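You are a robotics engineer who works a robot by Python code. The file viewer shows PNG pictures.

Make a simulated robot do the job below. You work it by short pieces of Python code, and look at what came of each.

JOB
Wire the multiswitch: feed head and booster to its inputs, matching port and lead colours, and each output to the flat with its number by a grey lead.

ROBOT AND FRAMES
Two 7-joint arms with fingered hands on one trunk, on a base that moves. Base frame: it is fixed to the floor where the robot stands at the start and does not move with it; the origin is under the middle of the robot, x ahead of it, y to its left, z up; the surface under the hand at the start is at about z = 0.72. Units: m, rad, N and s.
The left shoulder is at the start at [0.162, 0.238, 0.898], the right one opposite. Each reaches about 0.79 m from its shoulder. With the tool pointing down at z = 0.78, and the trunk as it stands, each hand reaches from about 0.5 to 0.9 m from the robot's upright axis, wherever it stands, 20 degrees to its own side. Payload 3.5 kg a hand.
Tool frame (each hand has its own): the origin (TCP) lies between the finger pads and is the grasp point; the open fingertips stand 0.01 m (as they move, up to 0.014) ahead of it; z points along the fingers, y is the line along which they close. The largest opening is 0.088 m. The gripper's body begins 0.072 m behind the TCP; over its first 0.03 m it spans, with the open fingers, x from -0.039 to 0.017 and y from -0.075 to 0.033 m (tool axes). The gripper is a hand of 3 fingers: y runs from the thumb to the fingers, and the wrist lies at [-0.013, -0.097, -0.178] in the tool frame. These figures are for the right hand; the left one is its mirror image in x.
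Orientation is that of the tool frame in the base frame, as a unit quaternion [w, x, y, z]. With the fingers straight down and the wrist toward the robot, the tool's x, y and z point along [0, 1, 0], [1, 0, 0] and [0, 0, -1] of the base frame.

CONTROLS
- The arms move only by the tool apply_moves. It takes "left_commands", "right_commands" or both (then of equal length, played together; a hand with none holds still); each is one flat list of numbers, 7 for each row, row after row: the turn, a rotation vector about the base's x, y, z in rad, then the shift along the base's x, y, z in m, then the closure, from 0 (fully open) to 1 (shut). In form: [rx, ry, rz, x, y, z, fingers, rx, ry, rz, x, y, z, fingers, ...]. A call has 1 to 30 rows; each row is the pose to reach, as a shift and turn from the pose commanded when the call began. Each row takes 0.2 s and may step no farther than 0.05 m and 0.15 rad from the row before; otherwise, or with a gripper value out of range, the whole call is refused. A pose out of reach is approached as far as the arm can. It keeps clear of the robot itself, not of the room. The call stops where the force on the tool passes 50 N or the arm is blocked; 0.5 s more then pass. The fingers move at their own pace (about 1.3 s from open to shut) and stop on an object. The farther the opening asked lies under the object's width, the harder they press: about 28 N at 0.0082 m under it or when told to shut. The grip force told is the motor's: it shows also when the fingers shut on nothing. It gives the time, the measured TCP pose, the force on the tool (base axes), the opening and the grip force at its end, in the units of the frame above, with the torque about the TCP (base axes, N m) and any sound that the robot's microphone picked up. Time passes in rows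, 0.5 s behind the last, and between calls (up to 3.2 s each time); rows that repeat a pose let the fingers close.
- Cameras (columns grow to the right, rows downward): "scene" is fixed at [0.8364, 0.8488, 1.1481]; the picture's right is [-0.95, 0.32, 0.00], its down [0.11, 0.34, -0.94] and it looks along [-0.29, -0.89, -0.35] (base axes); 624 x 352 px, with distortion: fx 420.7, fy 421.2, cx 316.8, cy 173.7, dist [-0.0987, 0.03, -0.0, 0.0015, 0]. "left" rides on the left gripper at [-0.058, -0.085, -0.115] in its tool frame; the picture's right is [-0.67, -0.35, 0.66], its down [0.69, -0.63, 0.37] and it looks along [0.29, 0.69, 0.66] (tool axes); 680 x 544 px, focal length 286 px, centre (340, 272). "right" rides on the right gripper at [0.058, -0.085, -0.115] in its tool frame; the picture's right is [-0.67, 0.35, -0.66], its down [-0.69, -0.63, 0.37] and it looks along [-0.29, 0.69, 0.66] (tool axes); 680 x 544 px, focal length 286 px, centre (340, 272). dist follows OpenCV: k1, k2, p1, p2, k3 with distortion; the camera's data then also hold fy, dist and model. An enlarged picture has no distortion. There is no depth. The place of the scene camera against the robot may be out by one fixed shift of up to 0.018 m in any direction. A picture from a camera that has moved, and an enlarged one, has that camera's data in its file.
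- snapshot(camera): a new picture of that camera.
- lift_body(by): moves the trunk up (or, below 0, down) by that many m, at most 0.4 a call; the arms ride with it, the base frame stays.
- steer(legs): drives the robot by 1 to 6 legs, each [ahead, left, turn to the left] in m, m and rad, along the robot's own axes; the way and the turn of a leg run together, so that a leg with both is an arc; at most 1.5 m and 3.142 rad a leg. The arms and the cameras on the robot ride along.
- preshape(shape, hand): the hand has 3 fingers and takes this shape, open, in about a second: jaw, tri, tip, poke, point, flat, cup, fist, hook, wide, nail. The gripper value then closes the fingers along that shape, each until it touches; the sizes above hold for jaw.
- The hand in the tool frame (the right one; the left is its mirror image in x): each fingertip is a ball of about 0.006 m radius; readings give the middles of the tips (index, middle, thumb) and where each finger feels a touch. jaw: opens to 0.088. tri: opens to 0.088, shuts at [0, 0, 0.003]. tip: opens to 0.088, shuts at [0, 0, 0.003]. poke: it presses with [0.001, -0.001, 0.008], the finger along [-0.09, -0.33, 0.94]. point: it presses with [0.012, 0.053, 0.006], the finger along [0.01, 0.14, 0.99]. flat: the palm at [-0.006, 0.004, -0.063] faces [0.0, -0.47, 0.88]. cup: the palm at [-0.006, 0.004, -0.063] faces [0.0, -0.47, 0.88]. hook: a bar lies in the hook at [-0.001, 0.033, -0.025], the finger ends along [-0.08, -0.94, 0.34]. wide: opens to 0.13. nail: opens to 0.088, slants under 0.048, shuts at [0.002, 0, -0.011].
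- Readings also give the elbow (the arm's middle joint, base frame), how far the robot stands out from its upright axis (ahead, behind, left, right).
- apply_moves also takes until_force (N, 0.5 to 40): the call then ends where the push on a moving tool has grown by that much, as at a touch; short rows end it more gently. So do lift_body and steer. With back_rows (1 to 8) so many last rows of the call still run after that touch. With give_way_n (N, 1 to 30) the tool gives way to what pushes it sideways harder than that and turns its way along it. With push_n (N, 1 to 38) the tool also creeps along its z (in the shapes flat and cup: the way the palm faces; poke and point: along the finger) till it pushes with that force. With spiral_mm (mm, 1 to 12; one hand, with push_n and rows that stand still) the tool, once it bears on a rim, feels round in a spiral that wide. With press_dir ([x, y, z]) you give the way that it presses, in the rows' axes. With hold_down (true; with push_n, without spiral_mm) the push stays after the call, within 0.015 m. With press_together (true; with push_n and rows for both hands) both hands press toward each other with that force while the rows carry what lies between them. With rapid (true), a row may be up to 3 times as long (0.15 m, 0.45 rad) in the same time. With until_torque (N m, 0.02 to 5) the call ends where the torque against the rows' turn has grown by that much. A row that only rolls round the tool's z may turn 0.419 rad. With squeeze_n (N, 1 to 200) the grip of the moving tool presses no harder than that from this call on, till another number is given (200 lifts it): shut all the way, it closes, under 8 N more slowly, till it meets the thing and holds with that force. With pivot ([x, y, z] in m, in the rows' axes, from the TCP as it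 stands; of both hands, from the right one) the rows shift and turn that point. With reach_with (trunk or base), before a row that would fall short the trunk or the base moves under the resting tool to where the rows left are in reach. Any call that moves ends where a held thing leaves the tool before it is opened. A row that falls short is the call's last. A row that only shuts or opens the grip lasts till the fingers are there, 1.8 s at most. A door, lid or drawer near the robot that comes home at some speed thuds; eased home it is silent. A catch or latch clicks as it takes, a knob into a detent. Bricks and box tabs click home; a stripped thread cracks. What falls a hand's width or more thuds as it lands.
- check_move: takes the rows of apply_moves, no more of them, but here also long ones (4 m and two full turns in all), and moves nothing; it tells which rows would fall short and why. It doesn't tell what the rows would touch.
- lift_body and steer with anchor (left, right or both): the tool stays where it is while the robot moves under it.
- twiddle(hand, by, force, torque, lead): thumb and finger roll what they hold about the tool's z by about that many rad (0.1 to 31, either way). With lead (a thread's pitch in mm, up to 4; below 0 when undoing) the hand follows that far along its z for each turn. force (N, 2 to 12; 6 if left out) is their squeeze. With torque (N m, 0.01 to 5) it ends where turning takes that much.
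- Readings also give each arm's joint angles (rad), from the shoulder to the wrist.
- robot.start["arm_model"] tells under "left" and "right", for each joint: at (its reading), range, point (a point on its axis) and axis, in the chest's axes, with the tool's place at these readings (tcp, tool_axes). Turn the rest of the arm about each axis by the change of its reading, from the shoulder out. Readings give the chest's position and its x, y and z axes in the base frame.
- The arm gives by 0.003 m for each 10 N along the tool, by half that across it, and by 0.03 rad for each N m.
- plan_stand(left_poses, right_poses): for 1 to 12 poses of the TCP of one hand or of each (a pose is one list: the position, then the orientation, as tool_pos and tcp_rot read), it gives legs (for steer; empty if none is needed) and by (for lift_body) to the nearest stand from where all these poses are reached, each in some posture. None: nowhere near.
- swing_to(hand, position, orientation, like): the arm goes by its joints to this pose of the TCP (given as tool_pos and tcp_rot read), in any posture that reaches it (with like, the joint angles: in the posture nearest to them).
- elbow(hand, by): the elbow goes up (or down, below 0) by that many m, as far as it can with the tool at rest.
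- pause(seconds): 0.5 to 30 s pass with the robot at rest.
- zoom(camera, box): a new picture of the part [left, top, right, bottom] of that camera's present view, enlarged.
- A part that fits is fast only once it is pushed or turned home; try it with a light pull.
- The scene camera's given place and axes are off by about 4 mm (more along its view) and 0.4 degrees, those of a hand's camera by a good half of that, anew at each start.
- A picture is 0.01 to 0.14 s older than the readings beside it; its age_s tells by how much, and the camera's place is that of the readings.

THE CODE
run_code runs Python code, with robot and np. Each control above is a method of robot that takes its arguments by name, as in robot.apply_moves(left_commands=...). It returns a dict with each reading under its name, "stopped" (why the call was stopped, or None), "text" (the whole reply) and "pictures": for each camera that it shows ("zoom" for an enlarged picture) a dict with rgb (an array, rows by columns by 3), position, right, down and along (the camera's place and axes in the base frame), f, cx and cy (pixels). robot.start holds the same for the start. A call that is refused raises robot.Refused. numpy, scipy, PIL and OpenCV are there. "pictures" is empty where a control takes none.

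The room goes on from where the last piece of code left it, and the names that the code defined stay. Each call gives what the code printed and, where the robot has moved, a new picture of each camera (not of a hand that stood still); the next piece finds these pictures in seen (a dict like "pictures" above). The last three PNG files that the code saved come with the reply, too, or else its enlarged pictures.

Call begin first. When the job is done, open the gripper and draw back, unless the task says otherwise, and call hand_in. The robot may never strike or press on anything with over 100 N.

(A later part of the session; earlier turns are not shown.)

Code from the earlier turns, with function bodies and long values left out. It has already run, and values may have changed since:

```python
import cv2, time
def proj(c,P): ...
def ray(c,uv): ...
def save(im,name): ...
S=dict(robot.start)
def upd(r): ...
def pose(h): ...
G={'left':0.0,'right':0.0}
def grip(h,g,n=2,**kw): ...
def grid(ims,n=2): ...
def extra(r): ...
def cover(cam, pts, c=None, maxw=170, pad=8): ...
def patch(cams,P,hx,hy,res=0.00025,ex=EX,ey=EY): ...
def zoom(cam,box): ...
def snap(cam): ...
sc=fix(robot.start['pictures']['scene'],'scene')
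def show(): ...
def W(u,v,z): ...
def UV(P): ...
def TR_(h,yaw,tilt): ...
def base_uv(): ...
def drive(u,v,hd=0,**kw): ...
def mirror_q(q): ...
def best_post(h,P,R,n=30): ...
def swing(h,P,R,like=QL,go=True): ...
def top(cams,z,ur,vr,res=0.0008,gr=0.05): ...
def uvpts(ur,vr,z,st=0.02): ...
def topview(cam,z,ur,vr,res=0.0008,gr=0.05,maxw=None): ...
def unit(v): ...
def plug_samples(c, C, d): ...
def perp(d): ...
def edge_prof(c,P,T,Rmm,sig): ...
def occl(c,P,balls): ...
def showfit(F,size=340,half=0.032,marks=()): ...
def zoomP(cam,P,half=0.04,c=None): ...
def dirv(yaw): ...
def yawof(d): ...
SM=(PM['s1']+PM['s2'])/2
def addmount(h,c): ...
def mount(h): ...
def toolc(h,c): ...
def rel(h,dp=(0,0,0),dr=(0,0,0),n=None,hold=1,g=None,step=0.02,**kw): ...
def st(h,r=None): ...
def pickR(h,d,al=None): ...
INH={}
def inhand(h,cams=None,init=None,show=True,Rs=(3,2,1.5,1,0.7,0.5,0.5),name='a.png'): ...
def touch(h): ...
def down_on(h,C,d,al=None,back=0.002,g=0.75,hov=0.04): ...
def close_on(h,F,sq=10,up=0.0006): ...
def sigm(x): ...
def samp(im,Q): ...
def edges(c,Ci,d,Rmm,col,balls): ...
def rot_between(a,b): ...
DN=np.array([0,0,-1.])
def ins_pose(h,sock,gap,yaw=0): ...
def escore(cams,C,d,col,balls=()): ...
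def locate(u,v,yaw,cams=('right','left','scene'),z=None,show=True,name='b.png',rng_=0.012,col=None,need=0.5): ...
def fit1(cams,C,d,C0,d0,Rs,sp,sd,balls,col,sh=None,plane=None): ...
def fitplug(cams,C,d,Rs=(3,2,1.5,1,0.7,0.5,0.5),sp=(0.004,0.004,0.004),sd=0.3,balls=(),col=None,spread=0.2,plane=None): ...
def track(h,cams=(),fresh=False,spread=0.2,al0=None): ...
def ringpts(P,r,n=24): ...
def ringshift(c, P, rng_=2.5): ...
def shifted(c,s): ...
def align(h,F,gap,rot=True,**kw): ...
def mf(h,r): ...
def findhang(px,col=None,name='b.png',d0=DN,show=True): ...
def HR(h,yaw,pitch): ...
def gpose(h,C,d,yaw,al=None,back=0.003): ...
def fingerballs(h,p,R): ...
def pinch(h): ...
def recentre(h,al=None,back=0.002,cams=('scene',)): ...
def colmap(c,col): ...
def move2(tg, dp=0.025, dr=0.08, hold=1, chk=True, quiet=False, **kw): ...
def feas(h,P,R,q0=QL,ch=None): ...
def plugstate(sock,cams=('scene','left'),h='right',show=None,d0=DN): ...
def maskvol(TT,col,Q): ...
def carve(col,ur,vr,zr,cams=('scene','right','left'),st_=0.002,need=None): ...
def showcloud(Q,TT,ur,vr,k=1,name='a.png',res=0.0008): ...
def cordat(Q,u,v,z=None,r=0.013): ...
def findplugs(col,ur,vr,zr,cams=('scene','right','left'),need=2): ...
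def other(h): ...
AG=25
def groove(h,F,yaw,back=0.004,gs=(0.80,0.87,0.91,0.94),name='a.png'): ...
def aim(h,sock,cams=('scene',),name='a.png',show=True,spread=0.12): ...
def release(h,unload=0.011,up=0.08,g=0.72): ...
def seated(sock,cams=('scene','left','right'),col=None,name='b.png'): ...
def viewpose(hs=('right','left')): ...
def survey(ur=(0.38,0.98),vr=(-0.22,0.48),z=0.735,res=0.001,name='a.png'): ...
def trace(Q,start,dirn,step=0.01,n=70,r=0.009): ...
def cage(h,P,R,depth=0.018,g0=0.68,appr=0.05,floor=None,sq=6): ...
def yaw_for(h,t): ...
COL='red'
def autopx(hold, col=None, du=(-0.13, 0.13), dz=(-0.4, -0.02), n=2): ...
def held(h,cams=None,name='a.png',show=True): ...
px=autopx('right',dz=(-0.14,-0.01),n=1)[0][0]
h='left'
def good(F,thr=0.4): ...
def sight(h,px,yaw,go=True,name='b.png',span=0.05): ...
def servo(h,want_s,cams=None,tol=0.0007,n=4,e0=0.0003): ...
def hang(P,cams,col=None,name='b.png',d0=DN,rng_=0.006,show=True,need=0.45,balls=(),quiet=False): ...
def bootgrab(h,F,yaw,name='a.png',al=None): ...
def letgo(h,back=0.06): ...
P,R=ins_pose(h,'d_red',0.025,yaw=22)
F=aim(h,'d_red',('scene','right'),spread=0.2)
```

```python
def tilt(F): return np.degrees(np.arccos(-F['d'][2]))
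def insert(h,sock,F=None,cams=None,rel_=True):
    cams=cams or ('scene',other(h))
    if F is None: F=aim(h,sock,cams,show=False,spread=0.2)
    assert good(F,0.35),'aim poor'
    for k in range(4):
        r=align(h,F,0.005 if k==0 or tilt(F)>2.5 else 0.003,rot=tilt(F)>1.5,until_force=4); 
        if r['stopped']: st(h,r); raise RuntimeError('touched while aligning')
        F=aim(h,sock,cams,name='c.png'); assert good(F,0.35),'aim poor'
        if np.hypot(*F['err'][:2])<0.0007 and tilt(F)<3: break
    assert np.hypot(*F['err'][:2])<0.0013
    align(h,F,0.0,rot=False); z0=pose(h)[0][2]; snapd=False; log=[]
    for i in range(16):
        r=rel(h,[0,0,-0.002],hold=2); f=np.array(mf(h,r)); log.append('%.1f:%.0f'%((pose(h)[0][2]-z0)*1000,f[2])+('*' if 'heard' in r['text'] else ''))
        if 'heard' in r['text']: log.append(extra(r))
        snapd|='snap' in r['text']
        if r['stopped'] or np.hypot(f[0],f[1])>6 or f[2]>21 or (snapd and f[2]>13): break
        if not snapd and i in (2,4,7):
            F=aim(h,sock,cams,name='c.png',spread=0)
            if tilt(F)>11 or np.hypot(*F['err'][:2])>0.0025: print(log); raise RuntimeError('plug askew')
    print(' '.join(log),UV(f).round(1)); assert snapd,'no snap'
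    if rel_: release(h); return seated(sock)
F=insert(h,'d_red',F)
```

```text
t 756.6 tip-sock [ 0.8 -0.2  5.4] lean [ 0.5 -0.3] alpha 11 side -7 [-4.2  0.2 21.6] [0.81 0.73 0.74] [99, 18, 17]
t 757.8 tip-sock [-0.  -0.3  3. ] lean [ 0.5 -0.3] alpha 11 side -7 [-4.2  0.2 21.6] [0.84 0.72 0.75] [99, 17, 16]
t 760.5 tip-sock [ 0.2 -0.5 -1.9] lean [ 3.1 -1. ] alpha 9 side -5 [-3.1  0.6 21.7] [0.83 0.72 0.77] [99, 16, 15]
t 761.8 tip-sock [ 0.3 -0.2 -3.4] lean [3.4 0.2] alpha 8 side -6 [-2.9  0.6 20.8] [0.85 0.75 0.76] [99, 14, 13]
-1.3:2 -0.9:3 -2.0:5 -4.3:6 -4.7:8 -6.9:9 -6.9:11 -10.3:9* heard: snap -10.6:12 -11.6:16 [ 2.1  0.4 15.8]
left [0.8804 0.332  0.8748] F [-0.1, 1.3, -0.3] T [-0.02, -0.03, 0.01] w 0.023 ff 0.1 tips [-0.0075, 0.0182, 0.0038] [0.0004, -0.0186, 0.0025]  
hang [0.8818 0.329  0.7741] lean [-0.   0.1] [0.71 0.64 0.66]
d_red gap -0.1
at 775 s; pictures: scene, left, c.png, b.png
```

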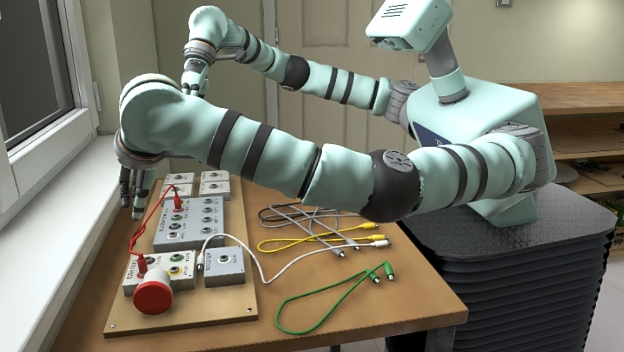

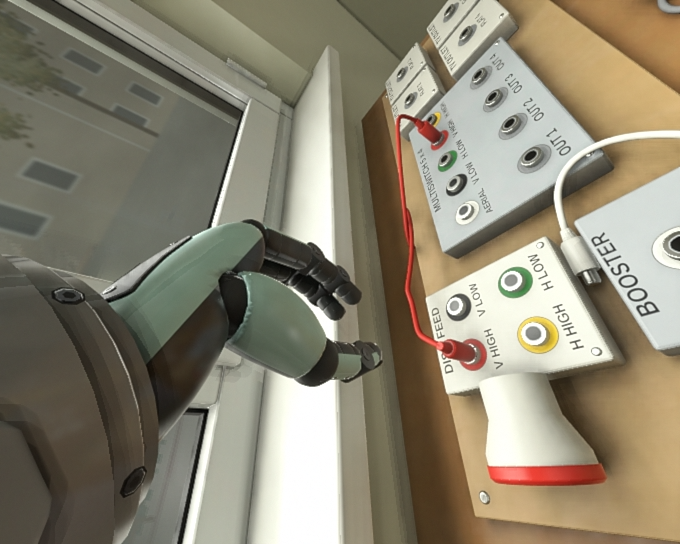

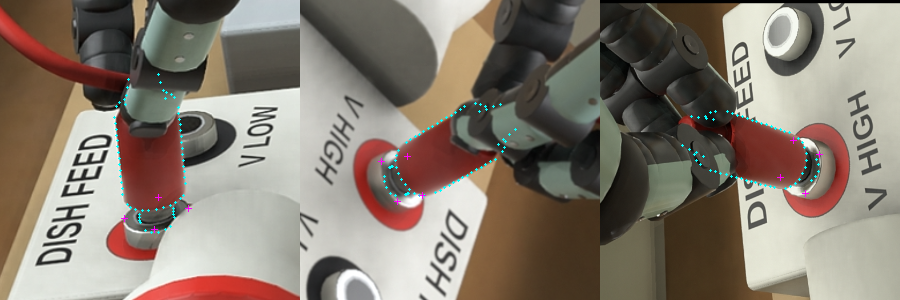

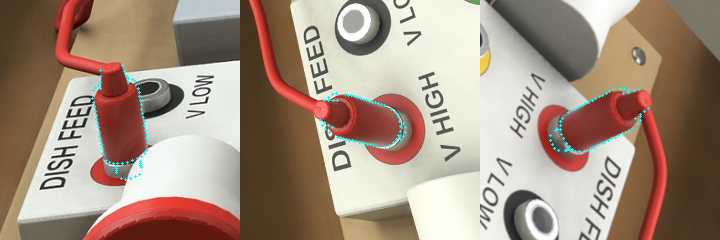

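```python
rel('left',[0,0,0.08],step=0.04)
VIEWP={'right':(W(0.64,-0.04,0.93),TR_('right',-15,0)),'left':(W(0.66,0.34,0.93),TR_('left',15,0))}
viewpose()
ur,vr=(0.39,0.71),(-0.10,0.34)
Qg,TT=carve('grey',ur,vr,(0.721,0.756),st_=0.0015); showcloud(Qg,TT,ur,vr,res=0.0006,name='b.png')
save(top(cover('right',uvpts(ur,vr,0.727),maxw=200),0.727,ur,vr,0.0004,0.05),'a.png')
```

```text
at 792 s; pictures: scene, right, left, b.png, a.png
```

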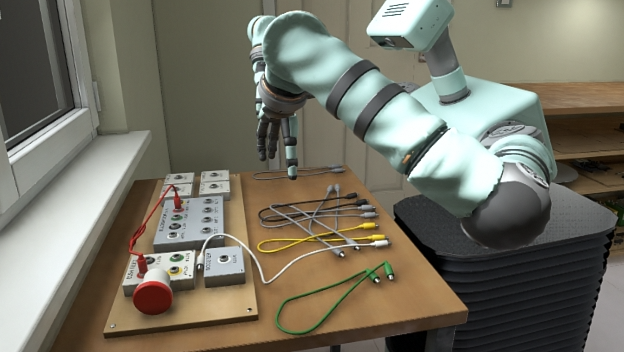

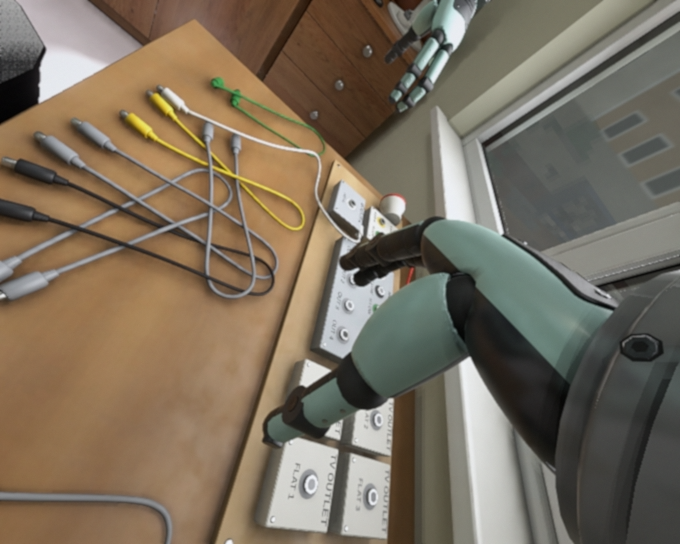

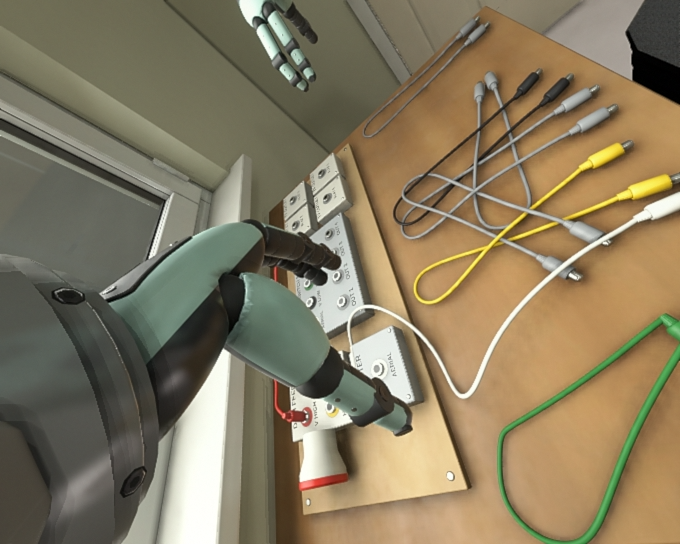

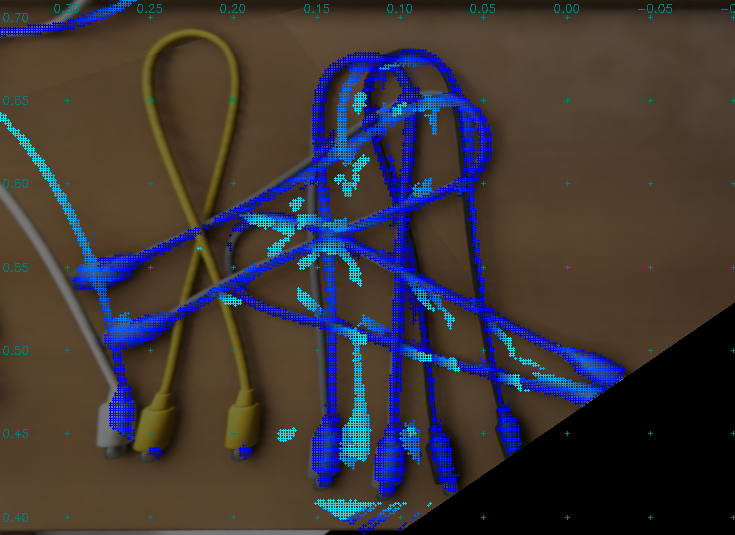

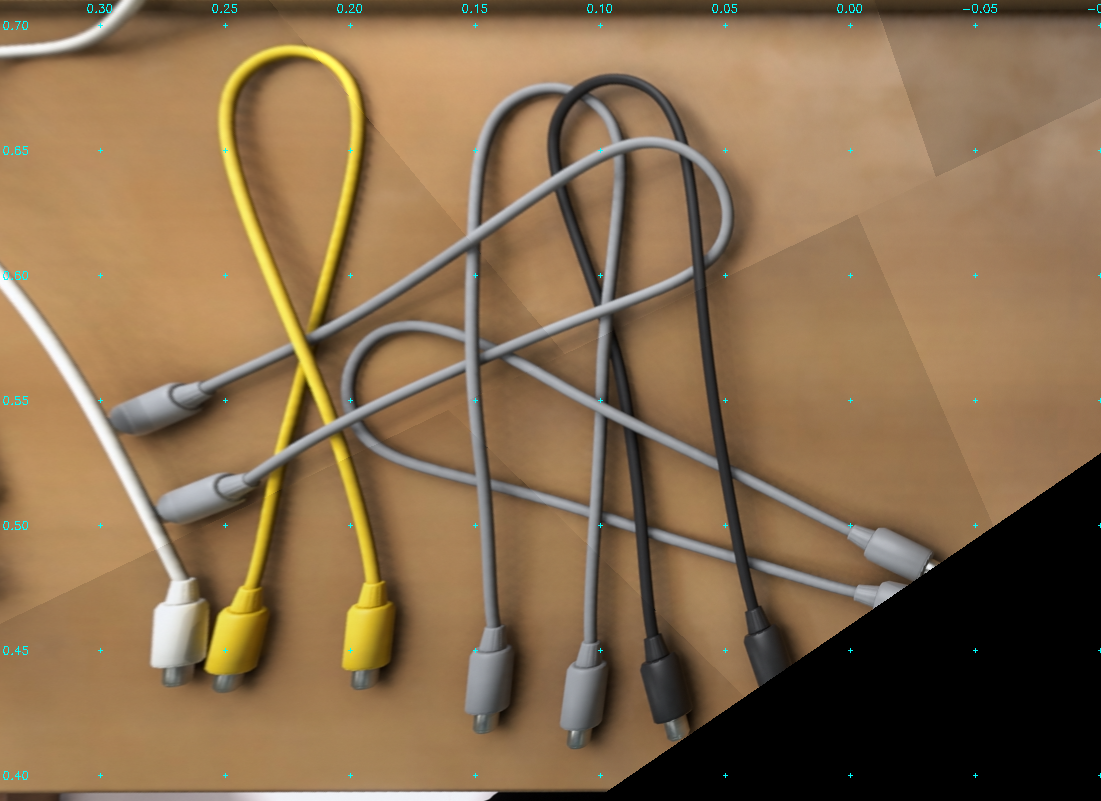

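```python
for u,v in ((0.612,0.051),(0.625,0.047),(0.638,0.05),(0.648,0.06)):
    P,t=cordat(Qg,u,v,r=0.007)
P=W(0.63,0.048,0.733)
save(grid([zoomP('scene',P,0.04)['rgb'],zoomP('right',P,0.05)['rgb'][100:450]]),'a.png')
```

```text
cord [0.6123 0.0519 0.7291] [ 0.82 -0.55 -0.13] 109
cord [0.6251 0.0485 0.7289] [0.99 0.   0.13] 138
cord [0.637  0.0515 0.7308] [0.86 0.47 0.18] 144
cord [0.6468 0.0615 0.732 ] [ 0.72  0.69 -0.07] 240
at 794 s; pictures: a.png
```

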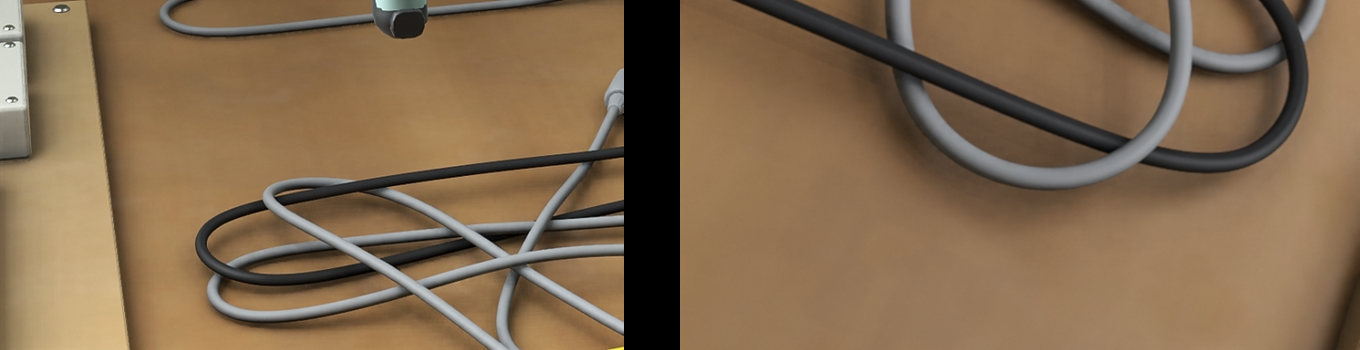

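```python
def pinch_low(h,P,R,g0=0.8,shift=0.0,sq=8,floor=0.7205):
    grip(h,g0,2,squeeze_n=200); T=P+R[:,1]*shift; T=T+R[:,2]*(T[2]-(floor+0.0095))/(-R[2,2])
    move2({h:[(T-R[:,2]*0.04,R)]},dp=0.04,dr=0.12,quiet=True,hold=3); p,_=pose(h)
    e=(T-R[:,2]*0.04-p)*0.5
    rel(h,R[:,2]*0.018+e); r=rel(h,R[:,2]*0.028,n=14,until_force=3); upd(robot.pause(seconds=0.5)); print('down',UV(pose(h)[0]),touch(h))
    ims=[zoomP(h,P,0.035)['rgb'][100:450]]
    grip(h,0.9,2); r=grip(h,1.0,3,squeeze_n=sq); upd(robot.pause(seconds=1)); st(h,r); ims.append(zoomP(h,P,0.035)['rgb'][100:450]); return ims
h='right'; ims=pinch_low(h,W(0.628,0.0488,0.7295),TR_(h,3,0),shift=-0.007)
r=rel(h,W(0,-0.012,0.012),step=0.006); st(h,r)
ims+=[zoomP(h,pose(h)[0],0.035)['rgb'][100:450],zoomP('scene',pose(h)[0],0.035)['rgb']]
save(grid(ims),'a.png')
```

```text
down [0.6307 0.0413 0.7322] [None, None, [-0.0049, -0.0327, -0.0115]]
right [0.6315 0.0419 0.7309] F [-0.5, 0.4, 2.4] T [-0.01, 0.01, -0.01] w 0.0 ff 7.5 tips [0.0063, -0.0027, 0.0022] [0.0, -0.004, 0.0027]  
right [0.6312 0.0297 0.7429] F [1.0, 0.0, -0.1] T [0.04, -0.02, -0.02] w 0.0 ff 7.6 tips [0.0063, -0.0027, 0.0022] [-0.0003, 0.0, 0.0023]
at 810 s; pictures: scene, right, a.png
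```

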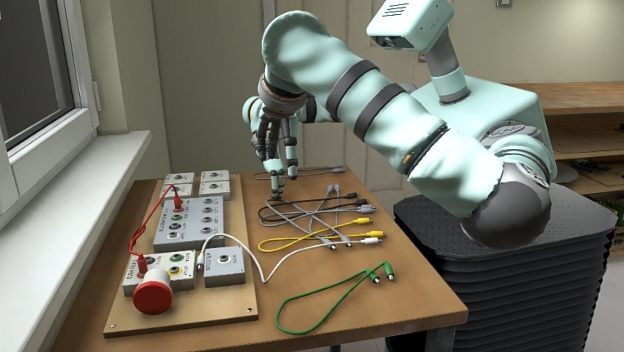

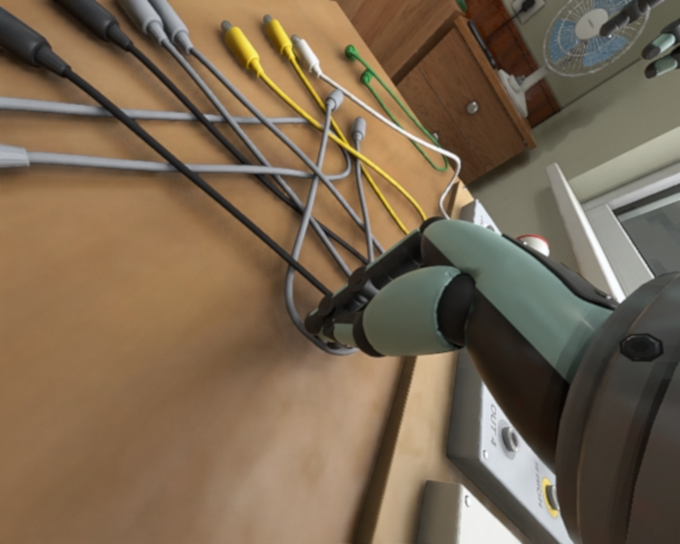

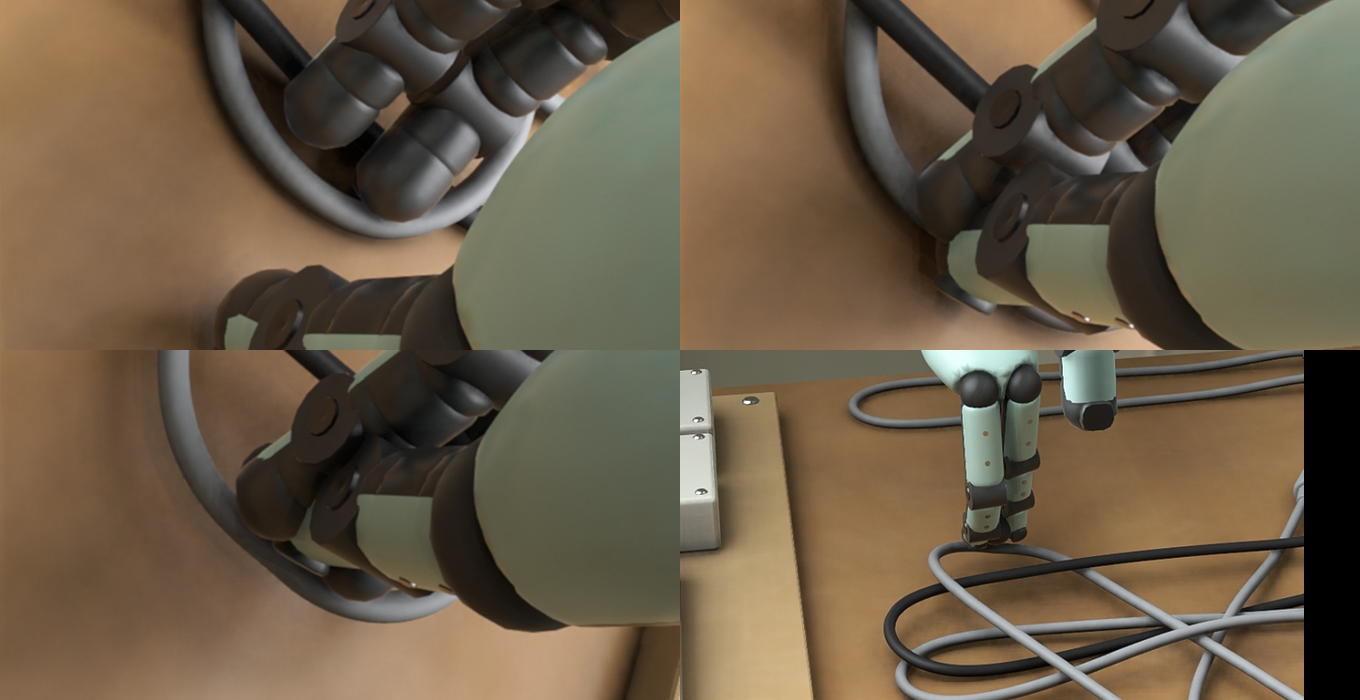

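```python
rel(h,[0,0,0.06],step=0.03); grip(h,0,2,squeeze_n=200); upd(robot.preshape(shape='nail',hand=h))
move2({h:[(W(0.66,-0.04,0.88),TR_(h,-5,0))]},dp=0.04,quiet=True)
ur,vr=(0.55,0.70),(-0.04,0.14)
Qg,TT=carve('grey',ur,vr,(0.721,0.742),st_=0.001)
for u in (0.61,0.62,0.63,0.64): P,t=cordat(Qg,u,0.0,r=0.007)
save(top(cover('right',uvpts(ur,vr,0.725),maxw=200),0.725,ur,vr,0.0004,0.01*2),'a.png')
```

```text
cord [0.6197 0.0303 0.7235] [ 0.98 -0.22 -0.01] 364
cord [0.6252 0.0295 0.7235] [ 1.   -0.06  0.04] 369
cord [0.6289 0.0294 0.7236] [1.   0.02 0.05] 362
cord [0.6397 0.03   0.7245] [0.98 0.1  0.16] 379
at 821 s; pictures: scene, right, a.png
```

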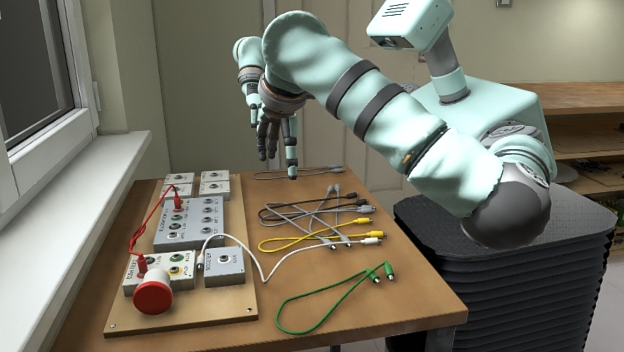

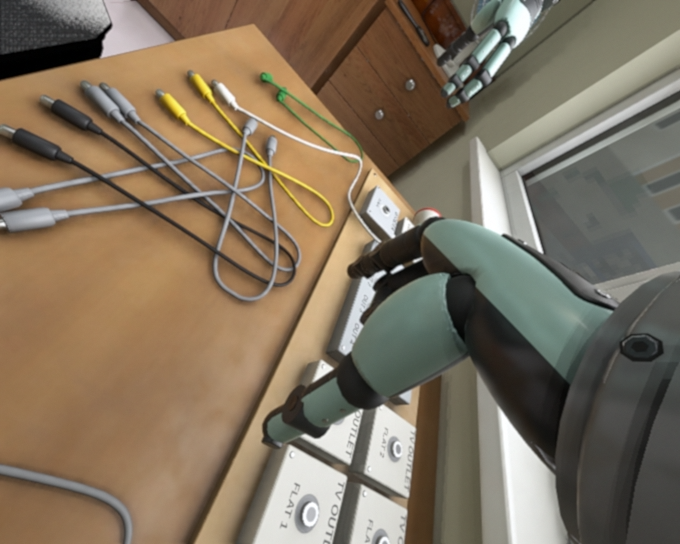

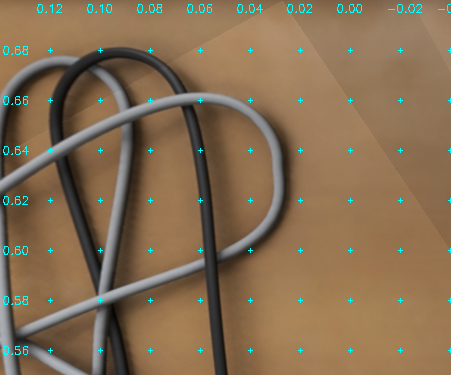

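```python
def nailpick(h,P,yaw,g0=0.80,sq=8,floor=0.7205):
    if S[h+'_shape']!='nail': grip(h,0,2,squeeze_n=200); upd(robot.preshape(shape='nail',hand=h)); G[h]=0
    R=TR_(h,yaw,0); T=np.array([P[0],P[1],floor-0.0045])
    G[h]=g0; move2({h:[(T+[0,0,0.06],R)]},dp=0.04,dr=0.12,quiet=True,hold=3,squeeze_n=200); upd(robot.pause(seconds=0.8))
    move2({h:[(T+[0,0,0.025]-R@(pinch(h)*[1,1,0]),R)]},dp=0.02,quiet=True)
    r=rel(h,[0,0,-0.032],n=14,until_force=2.5); print('down',UV(pose(h)[0]),bool(r['stopped']))
    r=grip(h,1.0,4,squeeze_n=sq,push_n=3); r=rel(h,[0,0,0.016],n=2); st(h,r)
nailpick(h,W(0.630,0.029,0),0)
ims=[zoomP(h,pose(h)[0],0.035)['rgb'][100:450]]
move2({h:[(W(0.63,-0.02,0.77),None),(W(0.625,-0.06,0.81),None)]},dp=0.008,quiet=True); st(h)
ims.append(zoom('scene',[230,140,430,270])['rgb']); save(grid(ims),'a.png')
```

```text
down [0.6307 0.0298 0.7153] True
right [0.6307 0.0309 0.7316] F [-1.2, -0.4, 0.4] T [0.0, 0.01, -0.02] w 0.0001 ff 7.9 tips [0.0061, 0.0049, -0.0098] [0.0024, -0.0084, -0.0108]  
right [ 0.6248 -0.0609  0.8103] F [-0.4, 1.1, -0.5] T [0.02, -0.02, -0.02] w 0.0001 ff 8.1 tips [0.0061, 0.0049, -0.0098] [0.0024, -0.0084, -0.0108]
at 837 s; pictures: scene, right, a.png
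```

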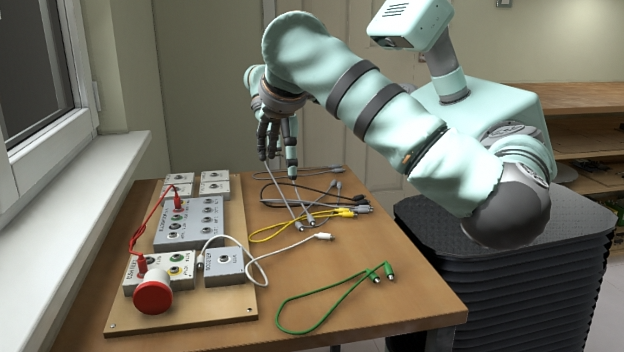

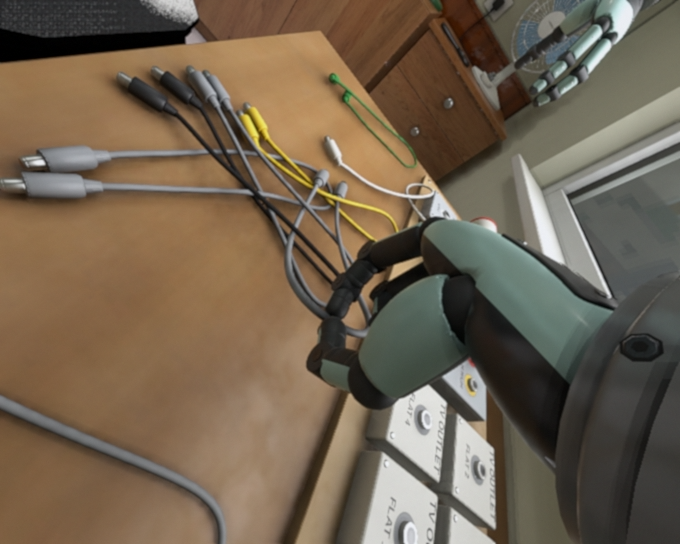

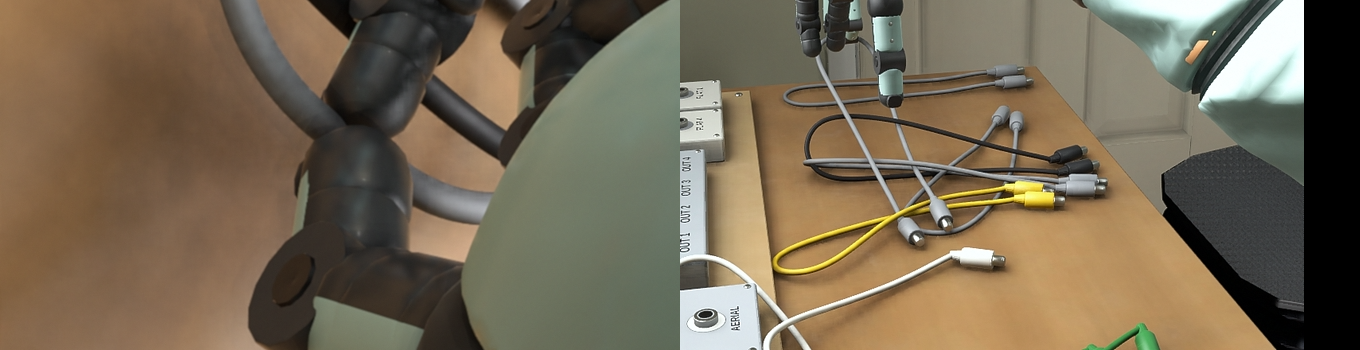

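```python
move2({'left':[(W(0.62,0.36,1.0),TR_('left',10,0))]},dp=0.04,quiet=True)
ims=[]
for P in (W(0.62,-0.07,0.87),W(0.61,-0.07,0.93)):
    move2({h:[(P,None)]},dp=0.008,quiet=True); st(h); ims.append(zoom('scene',[220,100,440,270])['rgb'])
save(grid(ims),'a.png')
```

```text
right [ 0.6195 -0.0703  0.8715] F [-0.3, 0.1, -0.4] T [0.01, 0.01, 0.02] w 0.0001 ff 7.8 tips [0.0061, 0.0049, -0.0098] [0.0024, -0.0084, -0.0108] 
right [ 0.6106 -0.0703  0.929 ] F [-0.1, 1.0, 0.4] T [0.01, 0.0, 0.01] w 0.0001 ff 8.0 tips [0.0061, 0.0049, -0.0098] [0.0024, -0.0084, -0.0108]
at 845 s; pictures: scene, right, left, a.png
```

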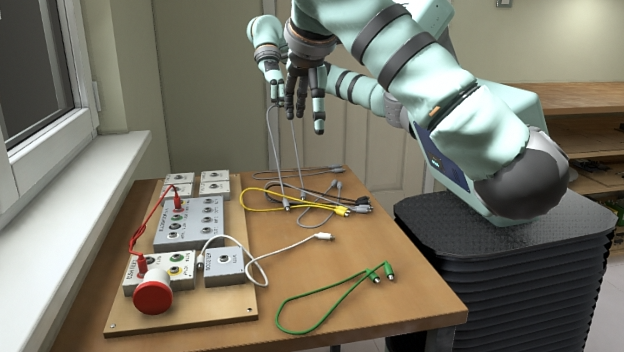

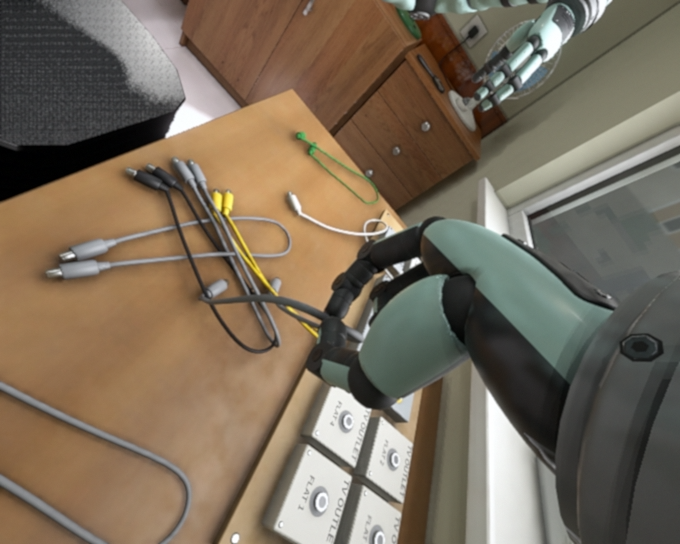

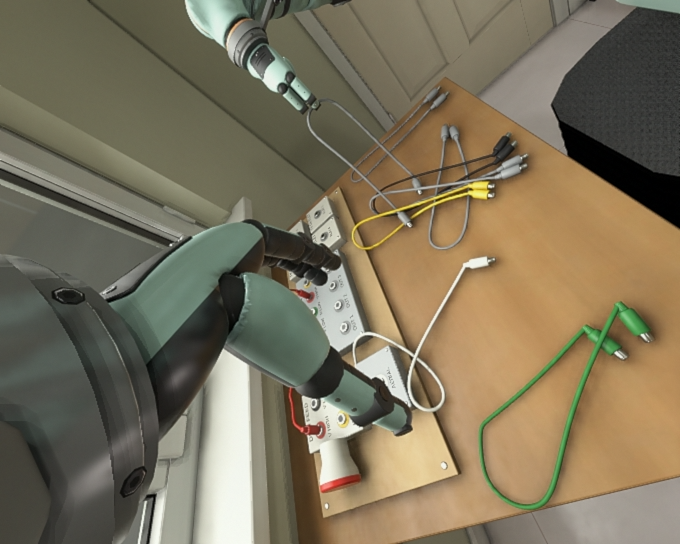

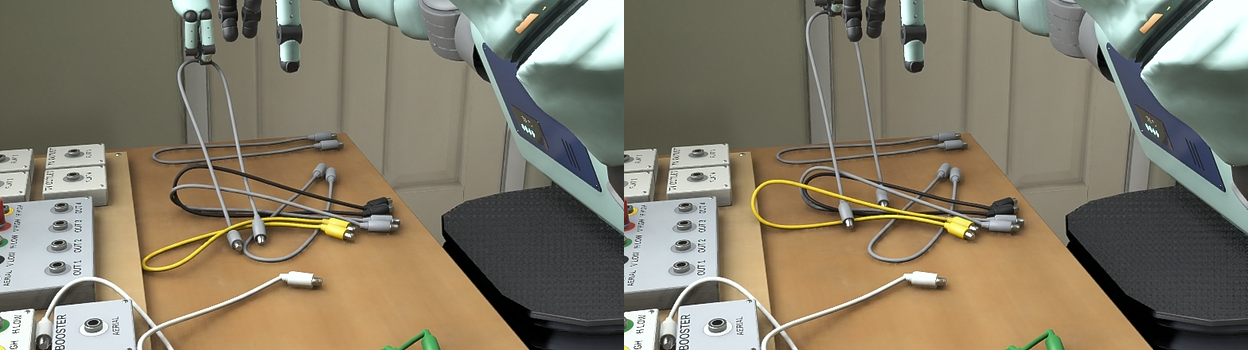

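```python
ims=[]
for P in (W(0.605,-0.06,0.985),W(0.60,-0.05,1.05)):
    move2({h:[(P,None)]},dp=0.008,quiet=True); st(h); ims.append(zoom('scene',[220,100,440,270])['rgb'])
save(grid(ims),'a.png')
```

```text
right [ 0.6049 -0.0582  0.9857] F [-0.2, -0.4, 0.7] T [-0.03, -0.02, 0.05] w 0.0001 ff 7.9 tips [0.0061, 0.0049, -0.0098] [0.0024, -0.0084, -0.0108] 
right [ 0.5997 -0.051   1.0488] F [0.3, -0.2, -0.5] T [0.0, -0.05, -0.01] w 0.0001 ff 7.6 tips [0.0061, 0.0049, -0.0098] [0.0024, -0.0084, -0.0108]
at 851 s; pictures: scene, right, a.png
```

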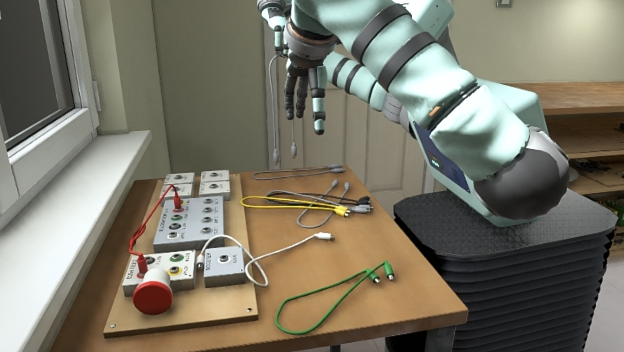

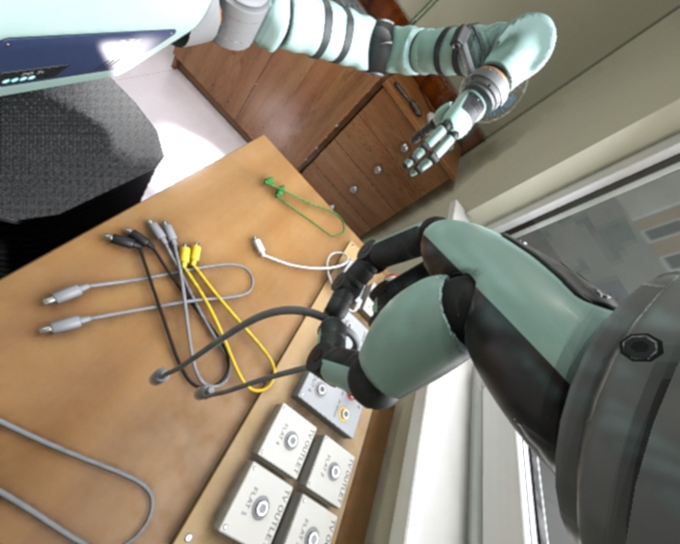

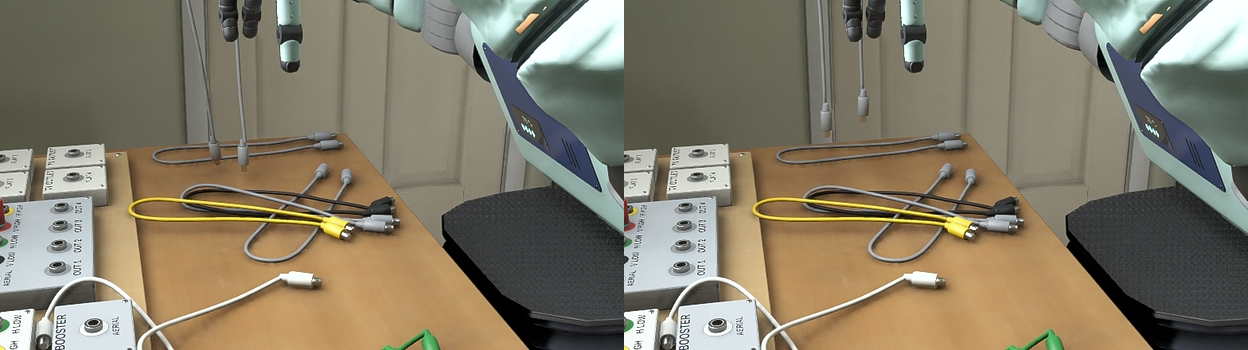

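```python
R=TR_(h,-40,0)
move2({h:[(W(0.48,-0.09,1.03),R)]},dp=0.012,dr=0.06,quiet=True); upd(robot.pause(seconds=1.5))
move2({h:[(W(0.48,-0.09,0.985),None),(W(0.53,-0.09,0.94),None),(W(0.61,-0.088,0.86),None),(W(0.665,-0.085,0.79),None),(W(0.68,-0.085,0.75),None)]},dp=0.012,quiet=True); st(h)
grip(h,0.7,2,squeeze_n=200); rel(h,[0,0,0.08],step=0.02)
VIEWP={'right':(W(0.66,-0.10,0.95),TR_('right',-15,0)),'left':(W(0.66,0.36,0.95),TR_('left',15,0))}
viewpose(); survey(ur=(0.38,0.80),z=0.727)
```

```text
right [ 0.6796 -0.0853  0.7497] F [-0.7, 1.1, 0.0] T [-0.03, -0.01, 0.02] w 0.0001 ff 8.2 tips [0.0061, 0.0049, -0.0098] [0.0024, -0.0084, -0.0108]
at 878 s; pictures: scene, right, left, a.png
```

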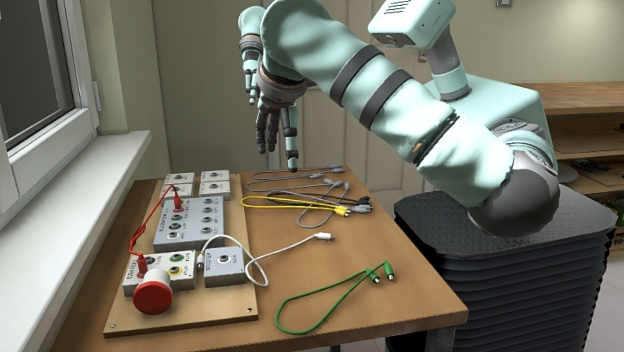

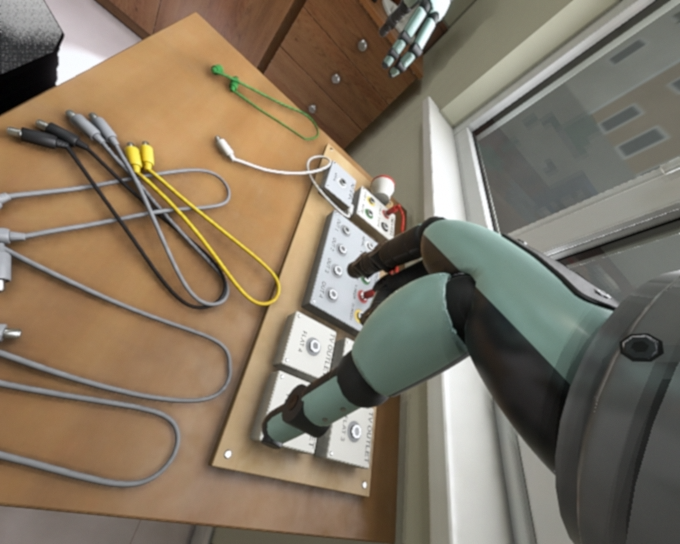

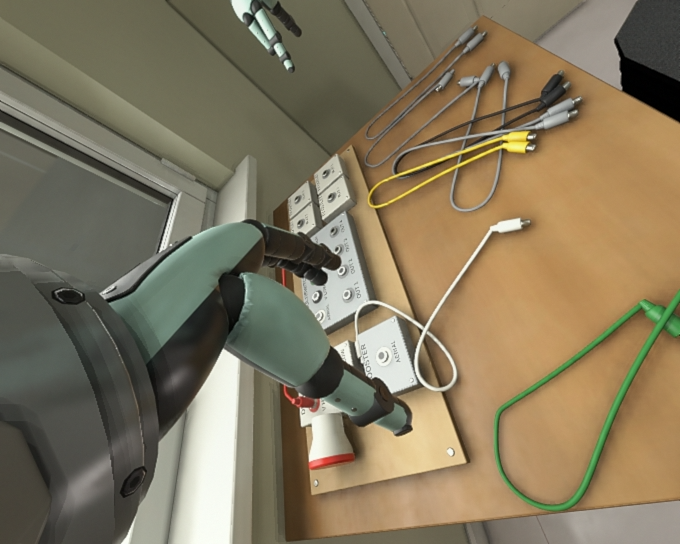

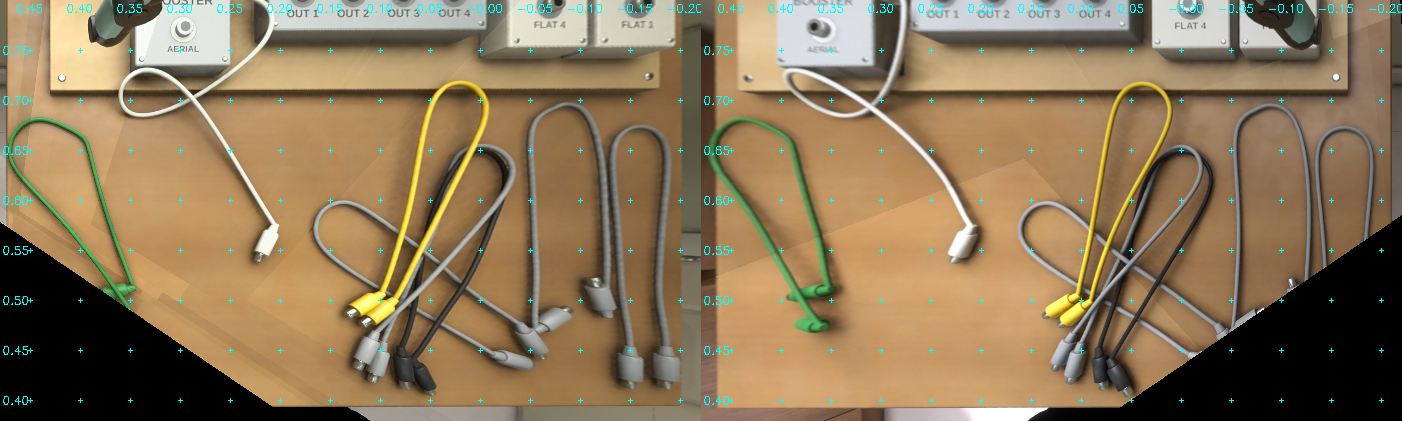

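```python
import inspect
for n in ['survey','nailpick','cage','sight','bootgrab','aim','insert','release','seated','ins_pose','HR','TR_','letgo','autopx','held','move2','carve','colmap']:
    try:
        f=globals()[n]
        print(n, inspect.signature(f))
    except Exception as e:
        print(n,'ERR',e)
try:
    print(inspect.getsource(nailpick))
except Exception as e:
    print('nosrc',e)
st()
survey((0.39,0.80),(-0.22,0.25),0.7275)
```

```text
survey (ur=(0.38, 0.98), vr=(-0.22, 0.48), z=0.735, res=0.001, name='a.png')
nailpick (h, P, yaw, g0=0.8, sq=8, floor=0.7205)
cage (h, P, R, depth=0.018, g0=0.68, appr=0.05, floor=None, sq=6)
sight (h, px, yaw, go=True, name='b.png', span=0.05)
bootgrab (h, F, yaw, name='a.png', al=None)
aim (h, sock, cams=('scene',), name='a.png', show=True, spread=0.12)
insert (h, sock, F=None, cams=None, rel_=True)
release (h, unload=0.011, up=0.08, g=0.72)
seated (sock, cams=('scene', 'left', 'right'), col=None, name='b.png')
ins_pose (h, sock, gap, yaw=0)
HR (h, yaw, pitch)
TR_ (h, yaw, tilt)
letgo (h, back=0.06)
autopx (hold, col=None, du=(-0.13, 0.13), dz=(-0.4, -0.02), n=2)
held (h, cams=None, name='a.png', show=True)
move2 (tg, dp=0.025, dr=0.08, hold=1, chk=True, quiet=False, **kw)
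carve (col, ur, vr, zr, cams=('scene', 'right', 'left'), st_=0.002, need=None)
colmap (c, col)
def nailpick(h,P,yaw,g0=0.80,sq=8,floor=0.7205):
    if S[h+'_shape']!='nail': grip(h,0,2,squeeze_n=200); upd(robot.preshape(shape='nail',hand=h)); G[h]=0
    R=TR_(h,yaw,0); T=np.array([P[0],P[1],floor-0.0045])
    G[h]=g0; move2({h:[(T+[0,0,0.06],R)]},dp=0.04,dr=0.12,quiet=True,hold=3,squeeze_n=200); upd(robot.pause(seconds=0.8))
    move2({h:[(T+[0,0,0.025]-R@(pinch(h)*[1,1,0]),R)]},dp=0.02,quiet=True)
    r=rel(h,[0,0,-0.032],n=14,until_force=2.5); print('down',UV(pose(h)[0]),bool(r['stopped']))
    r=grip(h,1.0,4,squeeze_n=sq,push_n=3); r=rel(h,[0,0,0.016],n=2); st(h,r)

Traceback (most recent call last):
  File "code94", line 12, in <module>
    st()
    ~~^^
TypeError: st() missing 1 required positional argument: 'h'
at 878 s; pictures: none, as the robot has not moved
```

```python
survey((0.39,0.80),(-0.22,0.25),0.7275)
```

```text
at 880 s; pictures: a.png
```

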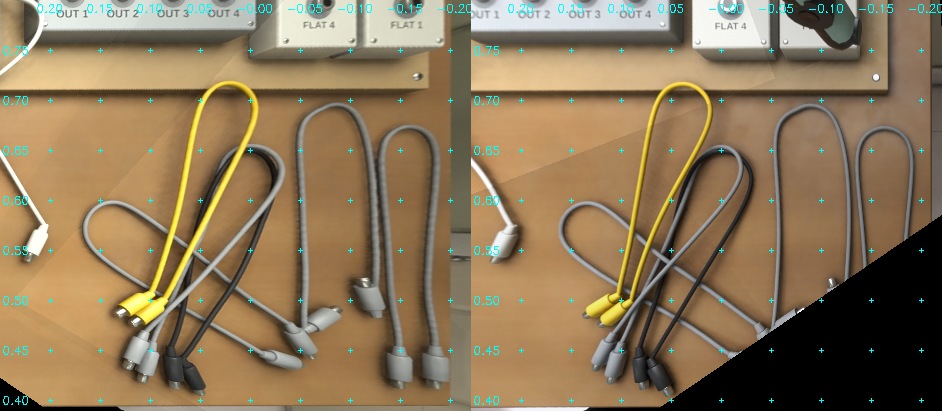

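```python
survey((0.39,0.73),(-0.13,0.20),0.726,res=0.0005)
```

```text
at 883 s; pictures: a.png
```

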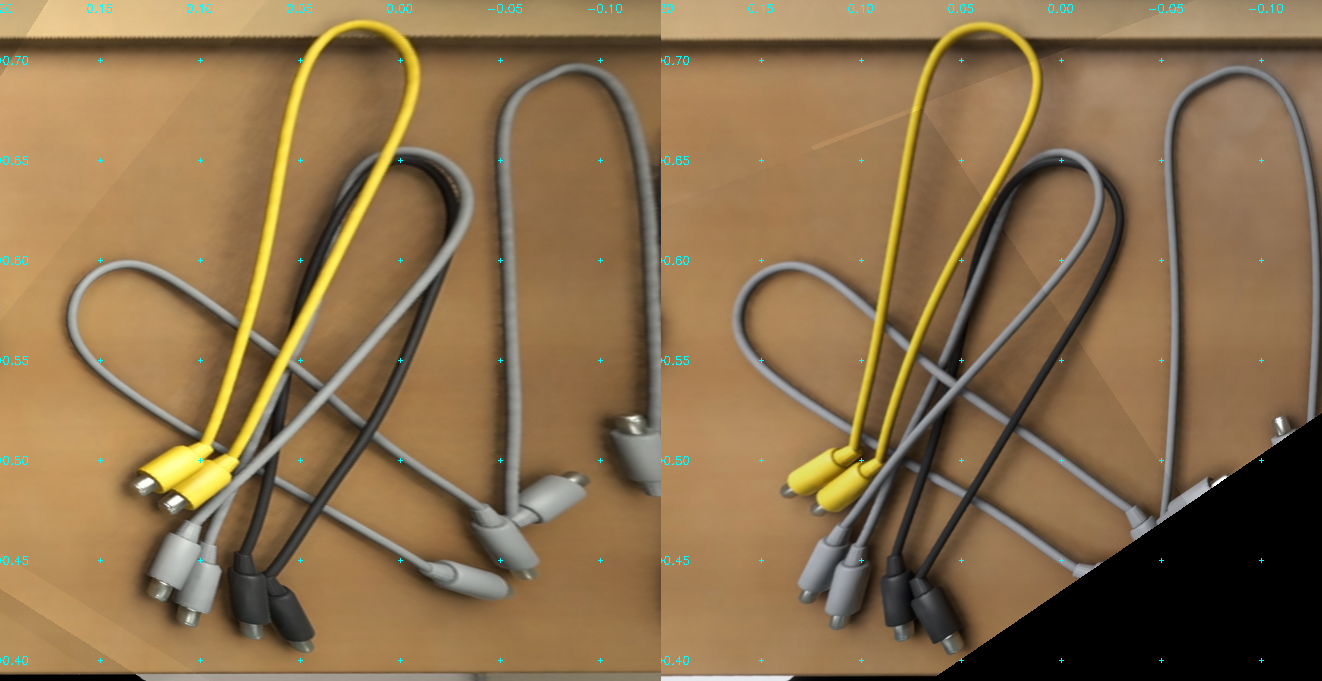

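```python
print(AG, INH)
for h,y in (('left',20),('right',-20)):
    R=TR_(h,y,AG); print(h,'x',UV(R[:,0]).round(2),'y',UV(R[:,1]).round(2),'z',UV(R[:,2]).round(2))
Q,TT=carve('yellow',(0.46,0.74),(-0.03,0.15),(0.722,0.80))
print(len(Q))
for u,v in [(0.71,0.025),(0.68,0.06),(0.64,0.07),(0.60,0.075),(0.56,0.085),(0.68,0.0),(0.64,0.02),(0.60,0.04)]: cordat(Q,u,v)
c=snap('scene'); save(zoomP('scene',W(0.82,0.2,0.78),0.2)['rgb'],'b.png')
```

```text
25 {'right': (array([-0.0035,  0.0028,  0.0057]), array([ 0.2912, -0.0735,  0.9538])), 'left': (array([-0.0029,  0.0006,  0.0208]), array([-0.1466, -0.1082,  0.9833]))}
left x [0.85 0.31 0.42] y [ 0.34 -0.94  0.  ] z [ 0.4   0.14 -0.91]
right x [-0.85  0.31 -0.42] y [0.34 0.94 0.  ] z [ 0.4  -0.14 -0.91]
4568
cord [0.7104 0.024  0.7361] [0.32 0.95 0.02] 263
cord [0.6809 0.0633 0.7358] [ 0.96 -0.27  0.01] 139
cord [0.6403 0.0719 0.7353] [ 0.99 -0.16 -0.  ] 133
cord [0.6006 0.0789 0.7351] [ 0.98 -0.19  0.02] 128
cord [0.5607 0.0869 0.7335] [ 0.97 -0.24  0.05] 120
cord [0.6807 0.0082 0.7359] [ 0.99 -0.15  0.02] 131
cord [0.6412 0.0244 0.7361] [ 0.89 -0.45 -0.05] 116
cord [0.6017 0.0454 0.7373] [ 0.89 -0.45 -0.02] 128
at 886 s; pictures: b.png
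```

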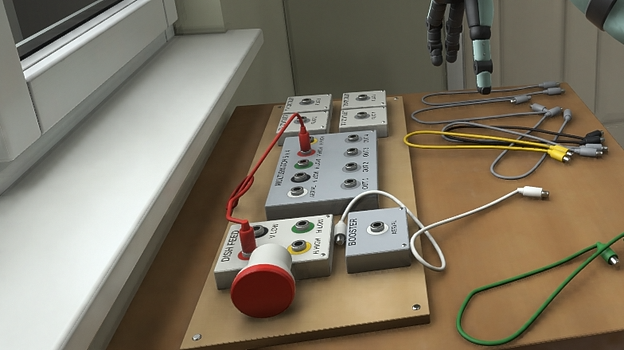

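```python
P,t=cordat(Q,0.675,0.065)
yw=yaw_for('left',t); print(yw)
R=TR_('left',yw,0)
cage('left',P,R,floor=0.7205)
r=rel('left',[0,0,0.04],step=0.01); st('left',r)
save(zoomP('scene',W(0.6,0.06,0.76),0.15)['rgb'],'a.png')
```

```text
cord [0.6742 0.0651 0.7357] [ 0.97 -0.23  0.  ] 143
-13.191068061165396
depth 4.7
left [0.6753 0.0649 0.7304] F [0.1, 1.4, 2.9] T [0.05, -0.03, -0.04] w 0.0 ff 5.9 tips [-0.0074, 0.0029, 0.0034] [0.0005, -0.0055, 0.0038]  
left [0.676  0.0657 0.7694] F [0.3, -0.1, 0.3] T [-0.01, -0.01, 0.0] w 0.0 ff 6.2 tips [-0.0074, 0.0029, 0.0034] [0.0001, -0.0046, 0.004]
at 901 s; pictures: scene, left, a.png
```

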